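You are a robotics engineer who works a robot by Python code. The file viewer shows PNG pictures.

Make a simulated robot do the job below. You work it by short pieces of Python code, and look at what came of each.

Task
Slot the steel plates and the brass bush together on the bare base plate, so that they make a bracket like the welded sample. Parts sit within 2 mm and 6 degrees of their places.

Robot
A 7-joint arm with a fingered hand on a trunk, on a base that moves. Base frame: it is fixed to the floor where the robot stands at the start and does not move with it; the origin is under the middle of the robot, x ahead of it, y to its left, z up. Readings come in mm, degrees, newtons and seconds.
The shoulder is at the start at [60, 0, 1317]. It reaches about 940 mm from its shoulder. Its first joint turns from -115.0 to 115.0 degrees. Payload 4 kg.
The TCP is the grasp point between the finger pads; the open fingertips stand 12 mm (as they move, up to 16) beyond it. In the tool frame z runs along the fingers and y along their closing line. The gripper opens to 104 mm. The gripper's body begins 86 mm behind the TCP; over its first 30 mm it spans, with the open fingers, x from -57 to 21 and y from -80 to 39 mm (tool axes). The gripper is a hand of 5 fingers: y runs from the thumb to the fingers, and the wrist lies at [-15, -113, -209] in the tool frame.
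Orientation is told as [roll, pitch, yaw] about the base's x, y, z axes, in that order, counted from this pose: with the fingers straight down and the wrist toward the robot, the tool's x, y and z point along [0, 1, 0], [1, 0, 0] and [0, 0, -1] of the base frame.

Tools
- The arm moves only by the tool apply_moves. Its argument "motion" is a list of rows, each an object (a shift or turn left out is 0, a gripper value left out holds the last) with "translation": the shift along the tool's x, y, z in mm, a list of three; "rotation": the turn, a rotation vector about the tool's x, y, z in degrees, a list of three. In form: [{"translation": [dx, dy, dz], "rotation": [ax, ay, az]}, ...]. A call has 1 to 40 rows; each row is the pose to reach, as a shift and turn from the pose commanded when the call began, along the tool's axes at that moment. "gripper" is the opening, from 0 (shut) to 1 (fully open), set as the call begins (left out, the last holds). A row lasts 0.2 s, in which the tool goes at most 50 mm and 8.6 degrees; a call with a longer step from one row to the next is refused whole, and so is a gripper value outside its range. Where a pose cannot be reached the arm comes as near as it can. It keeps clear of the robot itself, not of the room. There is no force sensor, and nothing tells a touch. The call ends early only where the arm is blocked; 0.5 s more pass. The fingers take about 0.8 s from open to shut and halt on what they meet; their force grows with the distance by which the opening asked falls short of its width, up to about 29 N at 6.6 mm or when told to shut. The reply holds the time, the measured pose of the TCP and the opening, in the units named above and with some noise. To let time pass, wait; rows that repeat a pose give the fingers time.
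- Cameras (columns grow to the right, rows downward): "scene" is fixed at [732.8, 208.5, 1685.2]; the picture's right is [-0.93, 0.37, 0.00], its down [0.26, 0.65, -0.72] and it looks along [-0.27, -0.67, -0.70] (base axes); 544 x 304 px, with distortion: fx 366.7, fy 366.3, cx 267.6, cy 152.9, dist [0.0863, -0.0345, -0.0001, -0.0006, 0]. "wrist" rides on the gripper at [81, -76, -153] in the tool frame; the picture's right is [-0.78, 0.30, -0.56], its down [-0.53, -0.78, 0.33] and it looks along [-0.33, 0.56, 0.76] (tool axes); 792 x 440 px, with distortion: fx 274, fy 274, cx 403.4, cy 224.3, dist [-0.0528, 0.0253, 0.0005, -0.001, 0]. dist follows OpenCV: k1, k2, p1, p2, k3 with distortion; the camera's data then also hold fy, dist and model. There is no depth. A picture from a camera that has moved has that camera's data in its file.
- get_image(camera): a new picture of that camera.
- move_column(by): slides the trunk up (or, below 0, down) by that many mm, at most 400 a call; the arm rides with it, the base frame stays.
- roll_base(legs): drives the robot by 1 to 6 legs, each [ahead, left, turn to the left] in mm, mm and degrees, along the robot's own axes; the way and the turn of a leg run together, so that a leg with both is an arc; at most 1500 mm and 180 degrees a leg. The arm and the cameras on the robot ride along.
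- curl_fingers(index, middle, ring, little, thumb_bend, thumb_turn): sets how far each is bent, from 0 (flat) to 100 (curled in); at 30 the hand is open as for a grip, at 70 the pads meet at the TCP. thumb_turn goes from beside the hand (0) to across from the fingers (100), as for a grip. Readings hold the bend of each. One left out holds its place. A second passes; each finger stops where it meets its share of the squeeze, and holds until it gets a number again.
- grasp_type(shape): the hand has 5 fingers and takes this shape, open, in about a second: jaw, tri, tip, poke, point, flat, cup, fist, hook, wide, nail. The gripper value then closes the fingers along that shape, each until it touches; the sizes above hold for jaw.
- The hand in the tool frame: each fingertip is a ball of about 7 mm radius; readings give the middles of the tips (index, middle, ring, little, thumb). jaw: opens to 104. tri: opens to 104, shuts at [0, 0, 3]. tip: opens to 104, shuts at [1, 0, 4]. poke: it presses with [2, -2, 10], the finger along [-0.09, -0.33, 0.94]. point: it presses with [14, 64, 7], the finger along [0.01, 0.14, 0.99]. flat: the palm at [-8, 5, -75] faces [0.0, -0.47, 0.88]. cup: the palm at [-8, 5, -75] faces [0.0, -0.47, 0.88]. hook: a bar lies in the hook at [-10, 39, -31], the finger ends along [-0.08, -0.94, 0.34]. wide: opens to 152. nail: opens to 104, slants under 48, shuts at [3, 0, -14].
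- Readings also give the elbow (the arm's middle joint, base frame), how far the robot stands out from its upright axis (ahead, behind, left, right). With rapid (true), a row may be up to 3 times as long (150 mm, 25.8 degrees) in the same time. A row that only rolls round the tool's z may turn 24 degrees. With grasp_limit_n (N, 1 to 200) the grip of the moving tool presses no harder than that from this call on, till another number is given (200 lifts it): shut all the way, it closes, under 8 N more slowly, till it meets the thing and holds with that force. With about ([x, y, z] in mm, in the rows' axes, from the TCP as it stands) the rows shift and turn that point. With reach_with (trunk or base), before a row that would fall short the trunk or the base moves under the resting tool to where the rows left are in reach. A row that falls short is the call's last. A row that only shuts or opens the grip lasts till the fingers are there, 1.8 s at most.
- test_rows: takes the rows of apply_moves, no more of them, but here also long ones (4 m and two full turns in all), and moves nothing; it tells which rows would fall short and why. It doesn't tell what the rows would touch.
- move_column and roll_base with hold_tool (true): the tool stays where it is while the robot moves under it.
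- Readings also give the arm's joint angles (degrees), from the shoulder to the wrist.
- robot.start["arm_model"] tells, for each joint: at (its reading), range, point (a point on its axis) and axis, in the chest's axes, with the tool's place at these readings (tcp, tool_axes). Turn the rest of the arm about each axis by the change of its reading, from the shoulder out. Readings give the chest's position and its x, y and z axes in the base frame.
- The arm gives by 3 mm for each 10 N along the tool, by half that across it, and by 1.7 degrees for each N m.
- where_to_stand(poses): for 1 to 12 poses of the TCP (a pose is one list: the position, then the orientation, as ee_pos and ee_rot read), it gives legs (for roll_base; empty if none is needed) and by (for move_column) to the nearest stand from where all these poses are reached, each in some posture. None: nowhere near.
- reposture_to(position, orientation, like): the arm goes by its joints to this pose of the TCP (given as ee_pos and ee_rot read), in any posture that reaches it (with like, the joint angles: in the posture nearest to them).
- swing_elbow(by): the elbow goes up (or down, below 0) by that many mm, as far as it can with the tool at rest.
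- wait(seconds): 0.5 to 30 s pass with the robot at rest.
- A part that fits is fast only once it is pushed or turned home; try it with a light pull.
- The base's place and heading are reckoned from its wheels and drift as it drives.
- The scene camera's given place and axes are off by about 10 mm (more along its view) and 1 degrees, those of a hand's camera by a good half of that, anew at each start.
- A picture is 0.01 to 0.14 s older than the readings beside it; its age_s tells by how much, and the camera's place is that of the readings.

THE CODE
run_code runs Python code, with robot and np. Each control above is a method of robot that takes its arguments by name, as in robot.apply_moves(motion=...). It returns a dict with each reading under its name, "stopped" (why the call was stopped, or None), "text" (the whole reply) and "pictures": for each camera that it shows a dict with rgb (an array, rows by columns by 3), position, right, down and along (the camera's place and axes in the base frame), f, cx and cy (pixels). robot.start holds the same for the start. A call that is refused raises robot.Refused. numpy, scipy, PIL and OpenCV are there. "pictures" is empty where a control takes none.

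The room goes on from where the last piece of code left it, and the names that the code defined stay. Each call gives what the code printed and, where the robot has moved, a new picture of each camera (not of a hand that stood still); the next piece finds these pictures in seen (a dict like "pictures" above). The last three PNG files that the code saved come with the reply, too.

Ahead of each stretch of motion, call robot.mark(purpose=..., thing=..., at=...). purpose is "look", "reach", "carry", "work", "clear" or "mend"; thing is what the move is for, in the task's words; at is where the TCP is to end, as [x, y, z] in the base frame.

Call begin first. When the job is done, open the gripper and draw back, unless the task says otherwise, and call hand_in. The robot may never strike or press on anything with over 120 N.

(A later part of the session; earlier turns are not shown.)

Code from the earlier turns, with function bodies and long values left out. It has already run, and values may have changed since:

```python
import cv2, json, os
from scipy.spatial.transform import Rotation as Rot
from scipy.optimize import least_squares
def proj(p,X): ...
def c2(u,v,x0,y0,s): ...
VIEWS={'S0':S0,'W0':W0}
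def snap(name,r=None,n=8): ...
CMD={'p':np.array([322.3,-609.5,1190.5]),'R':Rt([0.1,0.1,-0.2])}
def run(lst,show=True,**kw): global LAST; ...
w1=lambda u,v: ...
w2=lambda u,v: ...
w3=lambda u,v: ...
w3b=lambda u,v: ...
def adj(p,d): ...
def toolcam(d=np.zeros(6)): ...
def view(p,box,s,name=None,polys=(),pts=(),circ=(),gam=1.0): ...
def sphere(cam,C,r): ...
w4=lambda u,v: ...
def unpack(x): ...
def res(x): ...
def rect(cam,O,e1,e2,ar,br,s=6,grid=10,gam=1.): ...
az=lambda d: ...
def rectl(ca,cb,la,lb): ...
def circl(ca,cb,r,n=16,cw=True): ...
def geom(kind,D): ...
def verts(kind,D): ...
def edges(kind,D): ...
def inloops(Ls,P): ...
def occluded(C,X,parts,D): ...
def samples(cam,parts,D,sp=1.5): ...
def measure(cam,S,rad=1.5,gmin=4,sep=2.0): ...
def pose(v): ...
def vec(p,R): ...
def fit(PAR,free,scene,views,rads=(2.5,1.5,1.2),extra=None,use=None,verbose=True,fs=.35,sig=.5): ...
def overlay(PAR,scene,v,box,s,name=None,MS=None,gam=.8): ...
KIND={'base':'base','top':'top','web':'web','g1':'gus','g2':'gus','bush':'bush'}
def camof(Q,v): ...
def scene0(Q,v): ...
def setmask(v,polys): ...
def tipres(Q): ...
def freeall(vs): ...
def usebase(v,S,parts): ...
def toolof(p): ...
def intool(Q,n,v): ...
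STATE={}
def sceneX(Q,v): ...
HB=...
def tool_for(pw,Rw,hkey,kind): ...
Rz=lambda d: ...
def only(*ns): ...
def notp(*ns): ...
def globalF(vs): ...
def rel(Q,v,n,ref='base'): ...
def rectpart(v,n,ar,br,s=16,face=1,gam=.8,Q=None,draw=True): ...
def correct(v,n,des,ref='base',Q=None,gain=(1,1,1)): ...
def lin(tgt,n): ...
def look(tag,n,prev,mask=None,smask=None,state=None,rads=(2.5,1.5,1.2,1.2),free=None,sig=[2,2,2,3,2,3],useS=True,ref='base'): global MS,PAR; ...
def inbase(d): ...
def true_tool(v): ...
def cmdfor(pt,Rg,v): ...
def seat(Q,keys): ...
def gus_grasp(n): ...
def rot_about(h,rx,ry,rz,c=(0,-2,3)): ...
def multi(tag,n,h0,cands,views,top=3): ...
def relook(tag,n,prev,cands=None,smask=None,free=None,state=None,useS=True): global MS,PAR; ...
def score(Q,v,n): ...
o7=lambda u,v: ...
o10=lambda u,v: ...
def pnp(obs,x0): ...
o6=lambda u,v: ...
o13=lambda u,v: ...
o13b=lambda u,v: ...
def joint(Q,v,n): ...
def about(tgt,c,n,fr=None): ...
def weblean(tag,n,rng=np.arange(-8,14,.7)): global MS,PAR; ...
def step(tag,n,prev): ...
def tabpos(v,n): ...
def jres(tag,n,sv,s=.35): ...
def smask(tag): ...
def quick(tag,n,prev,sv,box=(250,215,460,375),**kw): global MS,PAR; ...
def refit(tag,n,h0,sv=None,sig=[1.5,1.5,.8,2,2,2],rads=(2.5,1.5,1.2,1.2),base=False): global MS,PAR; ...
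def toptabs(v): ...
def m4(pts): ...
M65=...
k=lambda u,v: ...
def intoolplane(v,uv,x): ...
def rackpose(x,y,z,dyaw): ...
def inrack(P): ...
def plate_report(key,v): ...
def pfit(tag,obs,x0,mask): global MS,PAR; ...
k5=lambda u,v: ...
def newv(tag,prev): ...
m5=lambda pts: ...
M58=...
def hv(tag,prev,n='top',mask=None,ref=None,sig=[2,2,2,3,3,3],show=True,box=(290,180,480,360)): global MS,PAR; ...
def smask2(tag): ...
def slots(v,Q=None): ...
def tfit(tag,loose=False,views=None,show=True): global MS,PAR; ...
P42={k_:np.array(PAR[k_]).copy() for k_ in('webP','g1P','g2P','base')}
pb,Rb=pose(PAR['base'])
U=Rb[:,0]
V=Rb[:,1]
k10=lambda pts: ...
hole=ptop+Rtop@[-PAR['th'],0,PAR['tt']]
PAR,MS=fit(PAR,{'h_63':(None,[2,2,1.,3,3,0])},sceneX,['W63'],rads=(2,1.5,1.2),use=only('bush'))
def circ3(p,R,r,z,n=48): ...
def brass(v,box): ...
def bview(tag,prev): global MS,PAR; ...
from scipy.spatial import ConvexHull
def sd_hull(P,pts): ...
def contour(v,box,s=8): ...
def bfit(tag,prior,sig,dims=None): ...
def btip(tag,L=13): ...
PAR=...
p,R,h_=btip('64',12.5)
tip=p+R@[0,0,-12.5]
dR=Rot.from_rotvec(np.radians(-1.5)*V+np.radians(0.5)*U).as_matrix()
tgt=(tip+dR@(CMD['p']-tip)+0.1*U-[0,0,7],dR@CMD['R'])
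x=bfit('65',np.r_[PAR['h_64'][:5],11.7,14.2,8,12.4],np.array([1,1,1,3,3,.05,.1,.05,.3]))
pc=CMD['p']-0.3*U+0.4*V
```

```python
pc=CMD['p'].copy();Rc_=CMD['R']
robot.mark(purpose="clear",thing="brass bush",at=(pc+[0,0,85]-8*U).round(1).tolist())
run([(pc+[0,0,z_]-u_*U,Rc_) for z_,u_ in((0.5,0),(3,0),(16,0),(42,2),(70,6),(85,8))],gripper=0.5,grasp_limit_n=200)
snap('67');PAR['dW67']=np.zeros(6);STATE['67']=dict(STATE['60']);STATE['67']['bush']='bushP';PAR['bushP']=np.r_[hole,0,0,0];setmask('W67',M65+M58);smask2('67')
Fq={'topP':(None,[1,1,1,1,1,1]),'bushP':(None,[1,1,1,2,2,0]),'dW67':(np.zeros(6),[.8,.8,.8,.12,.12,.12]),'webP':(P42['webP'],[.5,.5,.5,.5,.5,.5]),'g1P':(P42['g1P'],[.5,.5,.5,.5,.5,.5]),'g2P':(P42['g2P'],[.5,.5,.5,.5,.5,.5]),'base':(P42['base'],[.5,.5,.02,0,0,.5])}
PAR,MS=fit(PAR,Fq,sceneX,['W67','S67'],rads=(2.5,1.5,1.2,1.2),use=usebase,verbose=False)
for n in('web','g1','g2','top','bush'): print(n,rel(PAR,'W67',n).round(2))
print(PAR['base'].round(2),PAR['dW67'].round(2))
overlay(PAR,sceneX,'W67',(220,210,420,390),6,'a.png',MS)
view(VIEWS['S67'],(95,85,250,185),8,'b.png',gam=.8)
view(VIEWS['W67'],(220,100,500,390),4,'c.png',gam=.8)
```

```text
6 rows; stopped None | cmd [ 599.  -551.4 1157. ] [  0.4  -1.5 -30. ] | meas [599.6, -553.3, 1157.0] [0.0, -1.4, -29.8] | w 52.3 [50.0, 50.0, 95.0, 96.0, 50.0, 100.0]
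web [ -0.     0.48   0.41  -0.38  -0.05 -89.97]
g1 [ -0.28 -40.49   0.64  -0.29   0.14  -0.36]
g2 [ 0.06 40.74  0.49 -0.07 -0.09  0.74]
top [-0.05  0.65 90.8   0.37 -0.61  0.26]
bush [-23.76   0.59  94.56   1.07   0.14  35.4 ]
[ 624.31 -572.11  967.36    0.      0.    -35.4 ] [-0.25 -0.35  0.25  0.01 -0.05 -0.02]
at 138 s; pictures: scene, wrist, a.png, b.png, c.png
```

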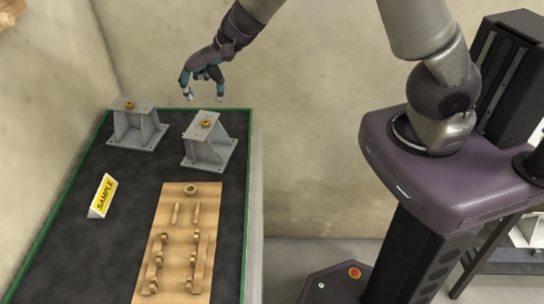

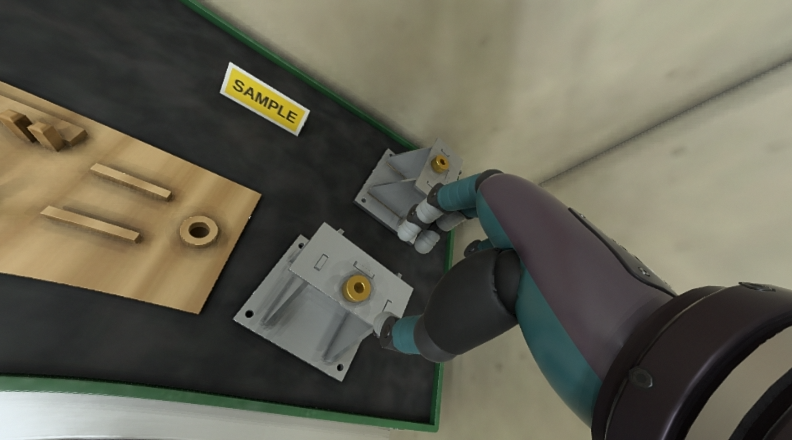

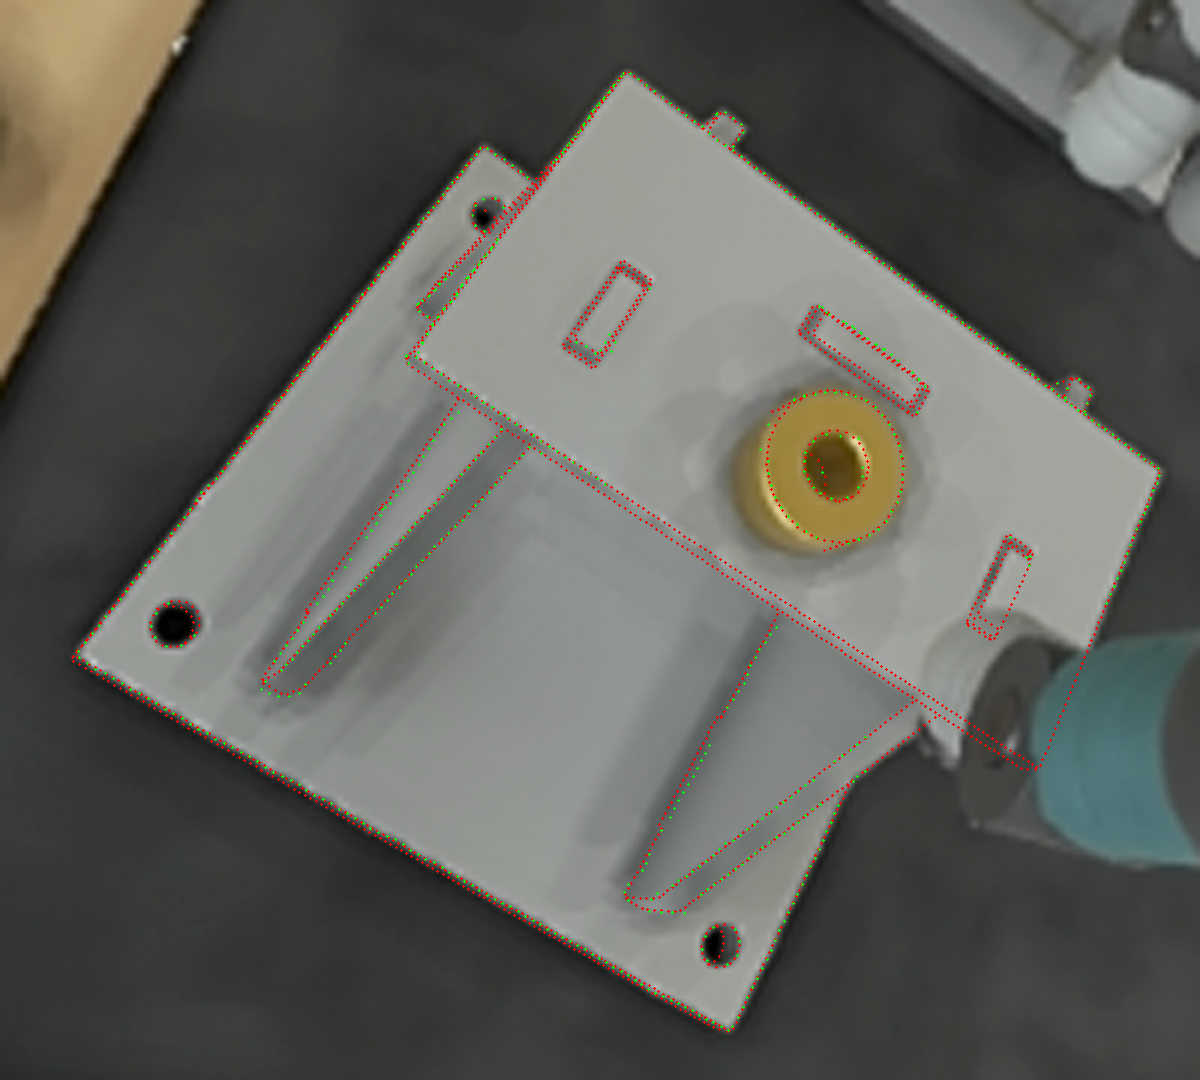

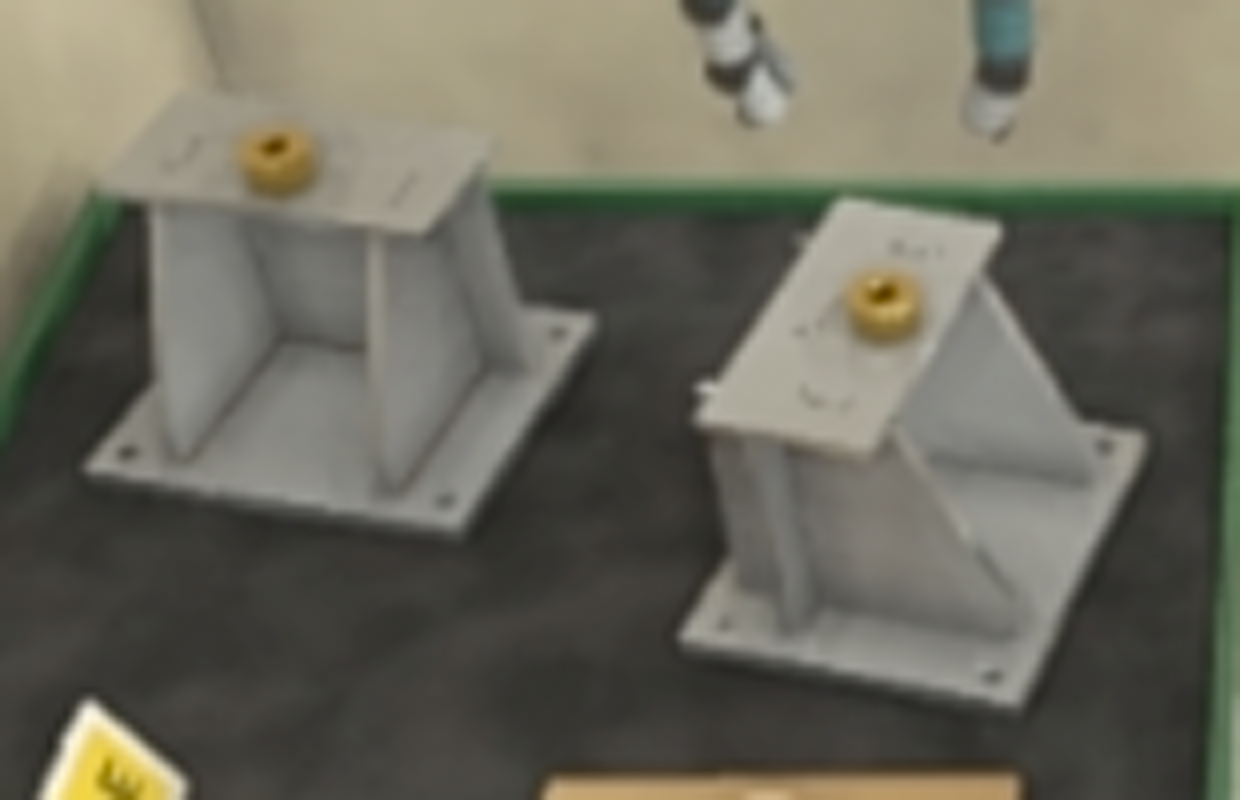

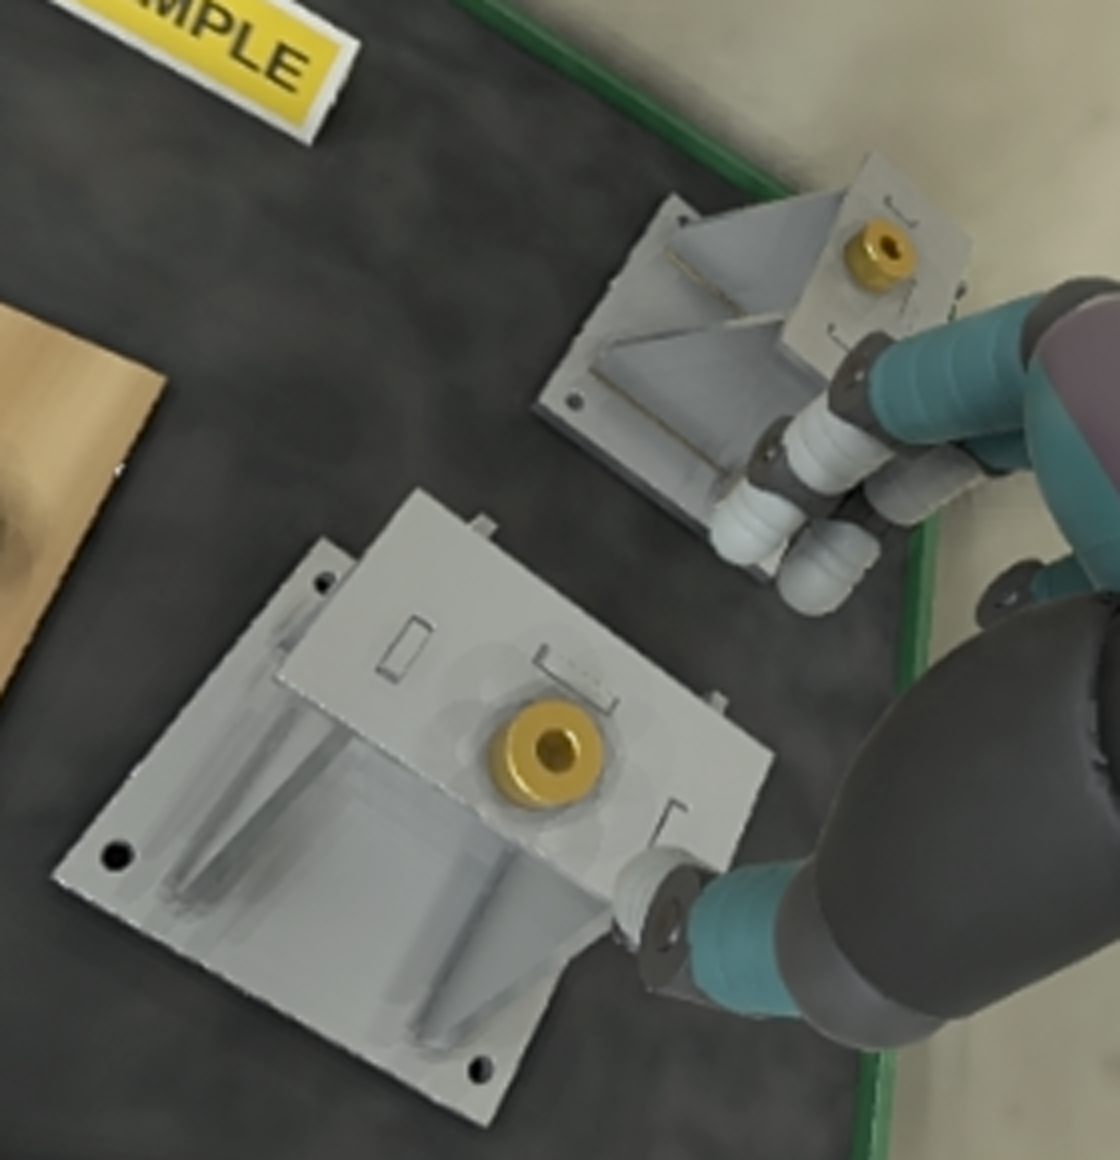

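```python
RELS={n:rel(PAR,'W67',n) for n in('web','g1','g2','top','bush')}
def sceneS(Q,v):
    p,R=pose(Q['samp']);parts={'base':('base',(p,R))}
    for n,d in RELS.items():
        q,S_=pose(d);q=q+(np.array([0,0,Q['sdz']]) if n in('top','bush') else 0);parts[n]=(KIND[n],(p+R@q,R@S_))
    return camof(Q,v),parts,Q
k8=lambda a_,b_:c2(a_,b_,95,85,8);k4=lambda a_,b_:c2(a_,b_,220,100,4)
x1=PAR['bL']/2-PAR['bu'];x0=-PAR['bL']/2-PAR['bu'];yb=PAR['bW']/2
PAR['samp']=pnp([('S67',np.array([x0,yb,0]),np.array(k8(85,463))),('S67',np.array([x0,-yb,0]),np.array(k8(463,520))),('S67',np.array([x1,-yb,0]),np.array(k8(595,316))),('W67',np.array([x0,yb,0]),np.array(k4(672,195))),('W67',np.array([x0,-yb,0]),np.array(k4(537,400)))],np.array([776,-707,967.4,0,0,-100.]));PAR['samp'][2:5]=[967.36,0,0];PAR['sdz']=np.float64(0.)
PAR,M3=fit(PAR,{'samp':(None,[3,3,1,0,0,3]),'sdz':(None,2.)},sceneS,['W67','W64','W60','W54','S67'],rads=(3,2,1.2,1.2),use=usebase)
overlay(PAR,sceneS,'W54',(355,85,505,225),7,'a.png',M3)
overlay(PAR,sceneS,'S67',(100,88,178,158),13,'b.png',M3)
```

```text
[ 0.2  0.5 -0.2  0.4  0.8 -0.1  0.1 -0.4  0.3  0. ]
W67 282 med 0.19; W64 403 med 0.24; W60 406 med 0.16; W54 441 med 0.20; S67 197 med 0.26; 
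sdz 0.07(0.11)
samp [ 767.61 -725.83  967.14    0.      0.   -122.84] [0.13 0.14 0.18 0.05]
at 138 s; pictures: a.png, b.png
```

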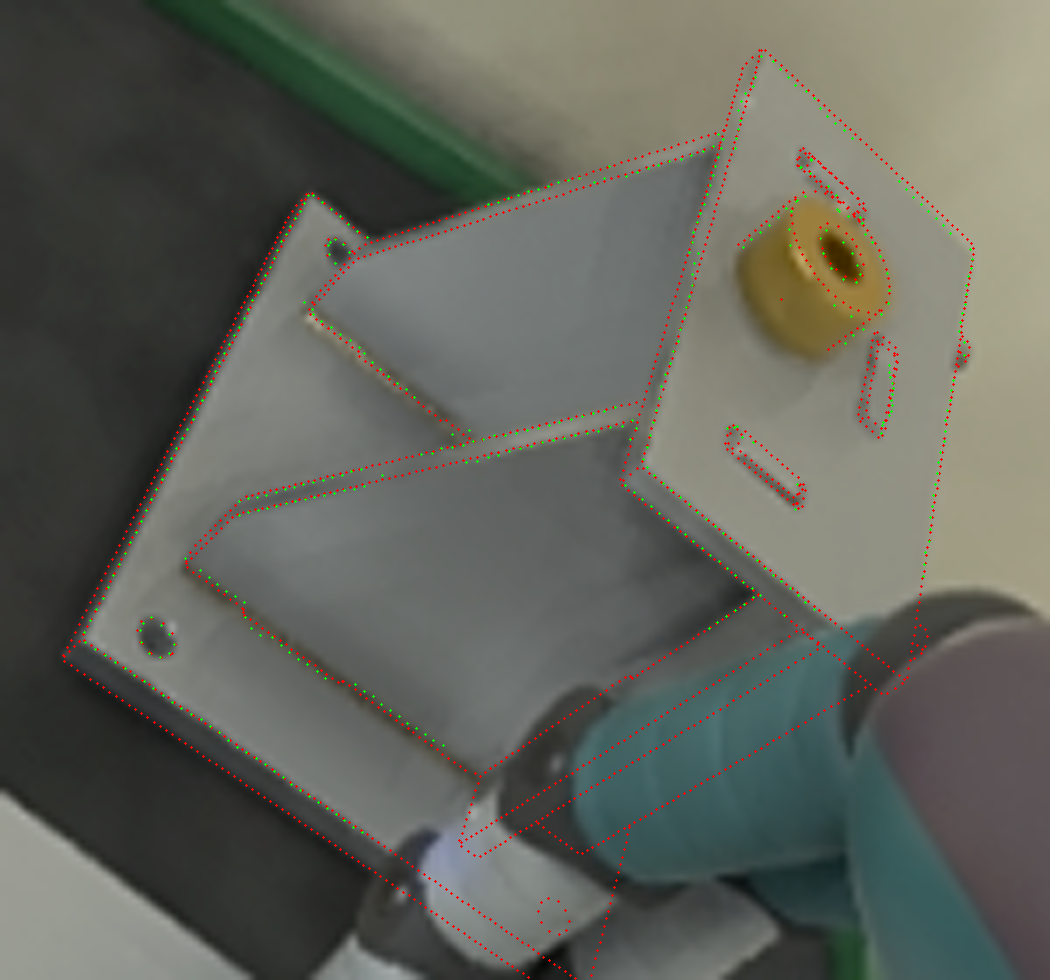

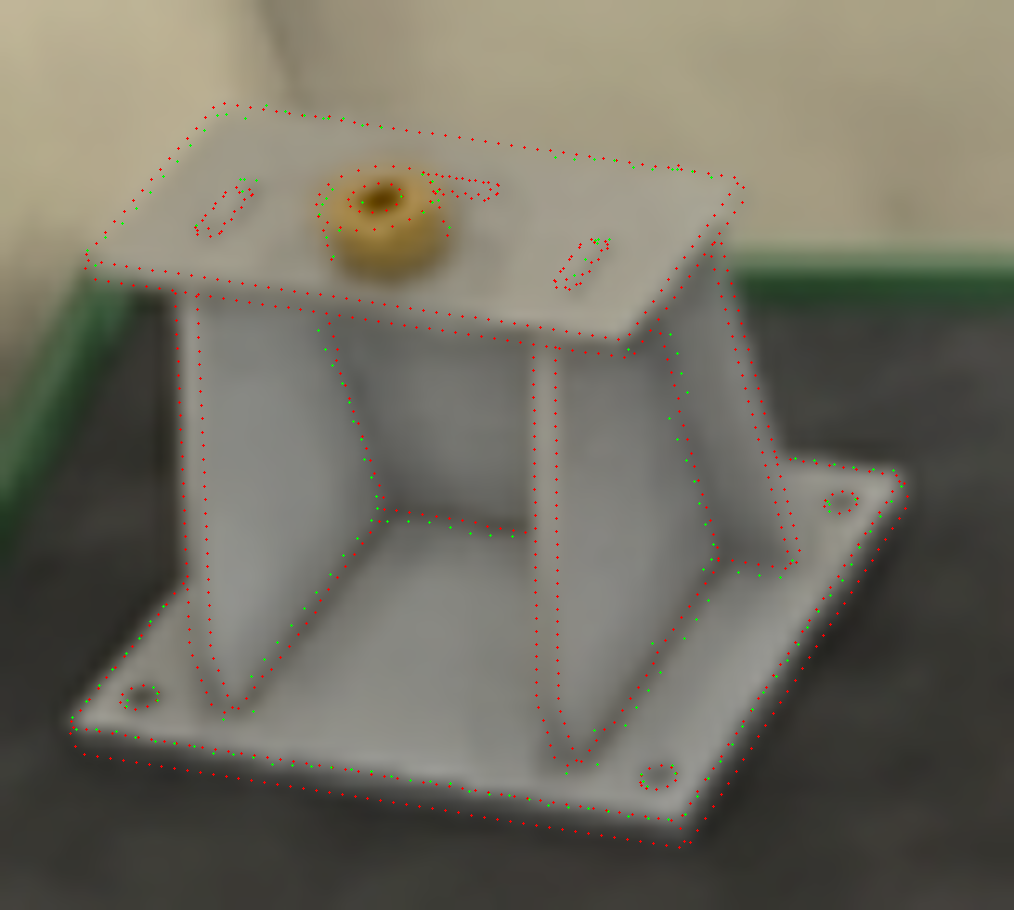

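Request:
hand_in()

```text
Handed in.
```

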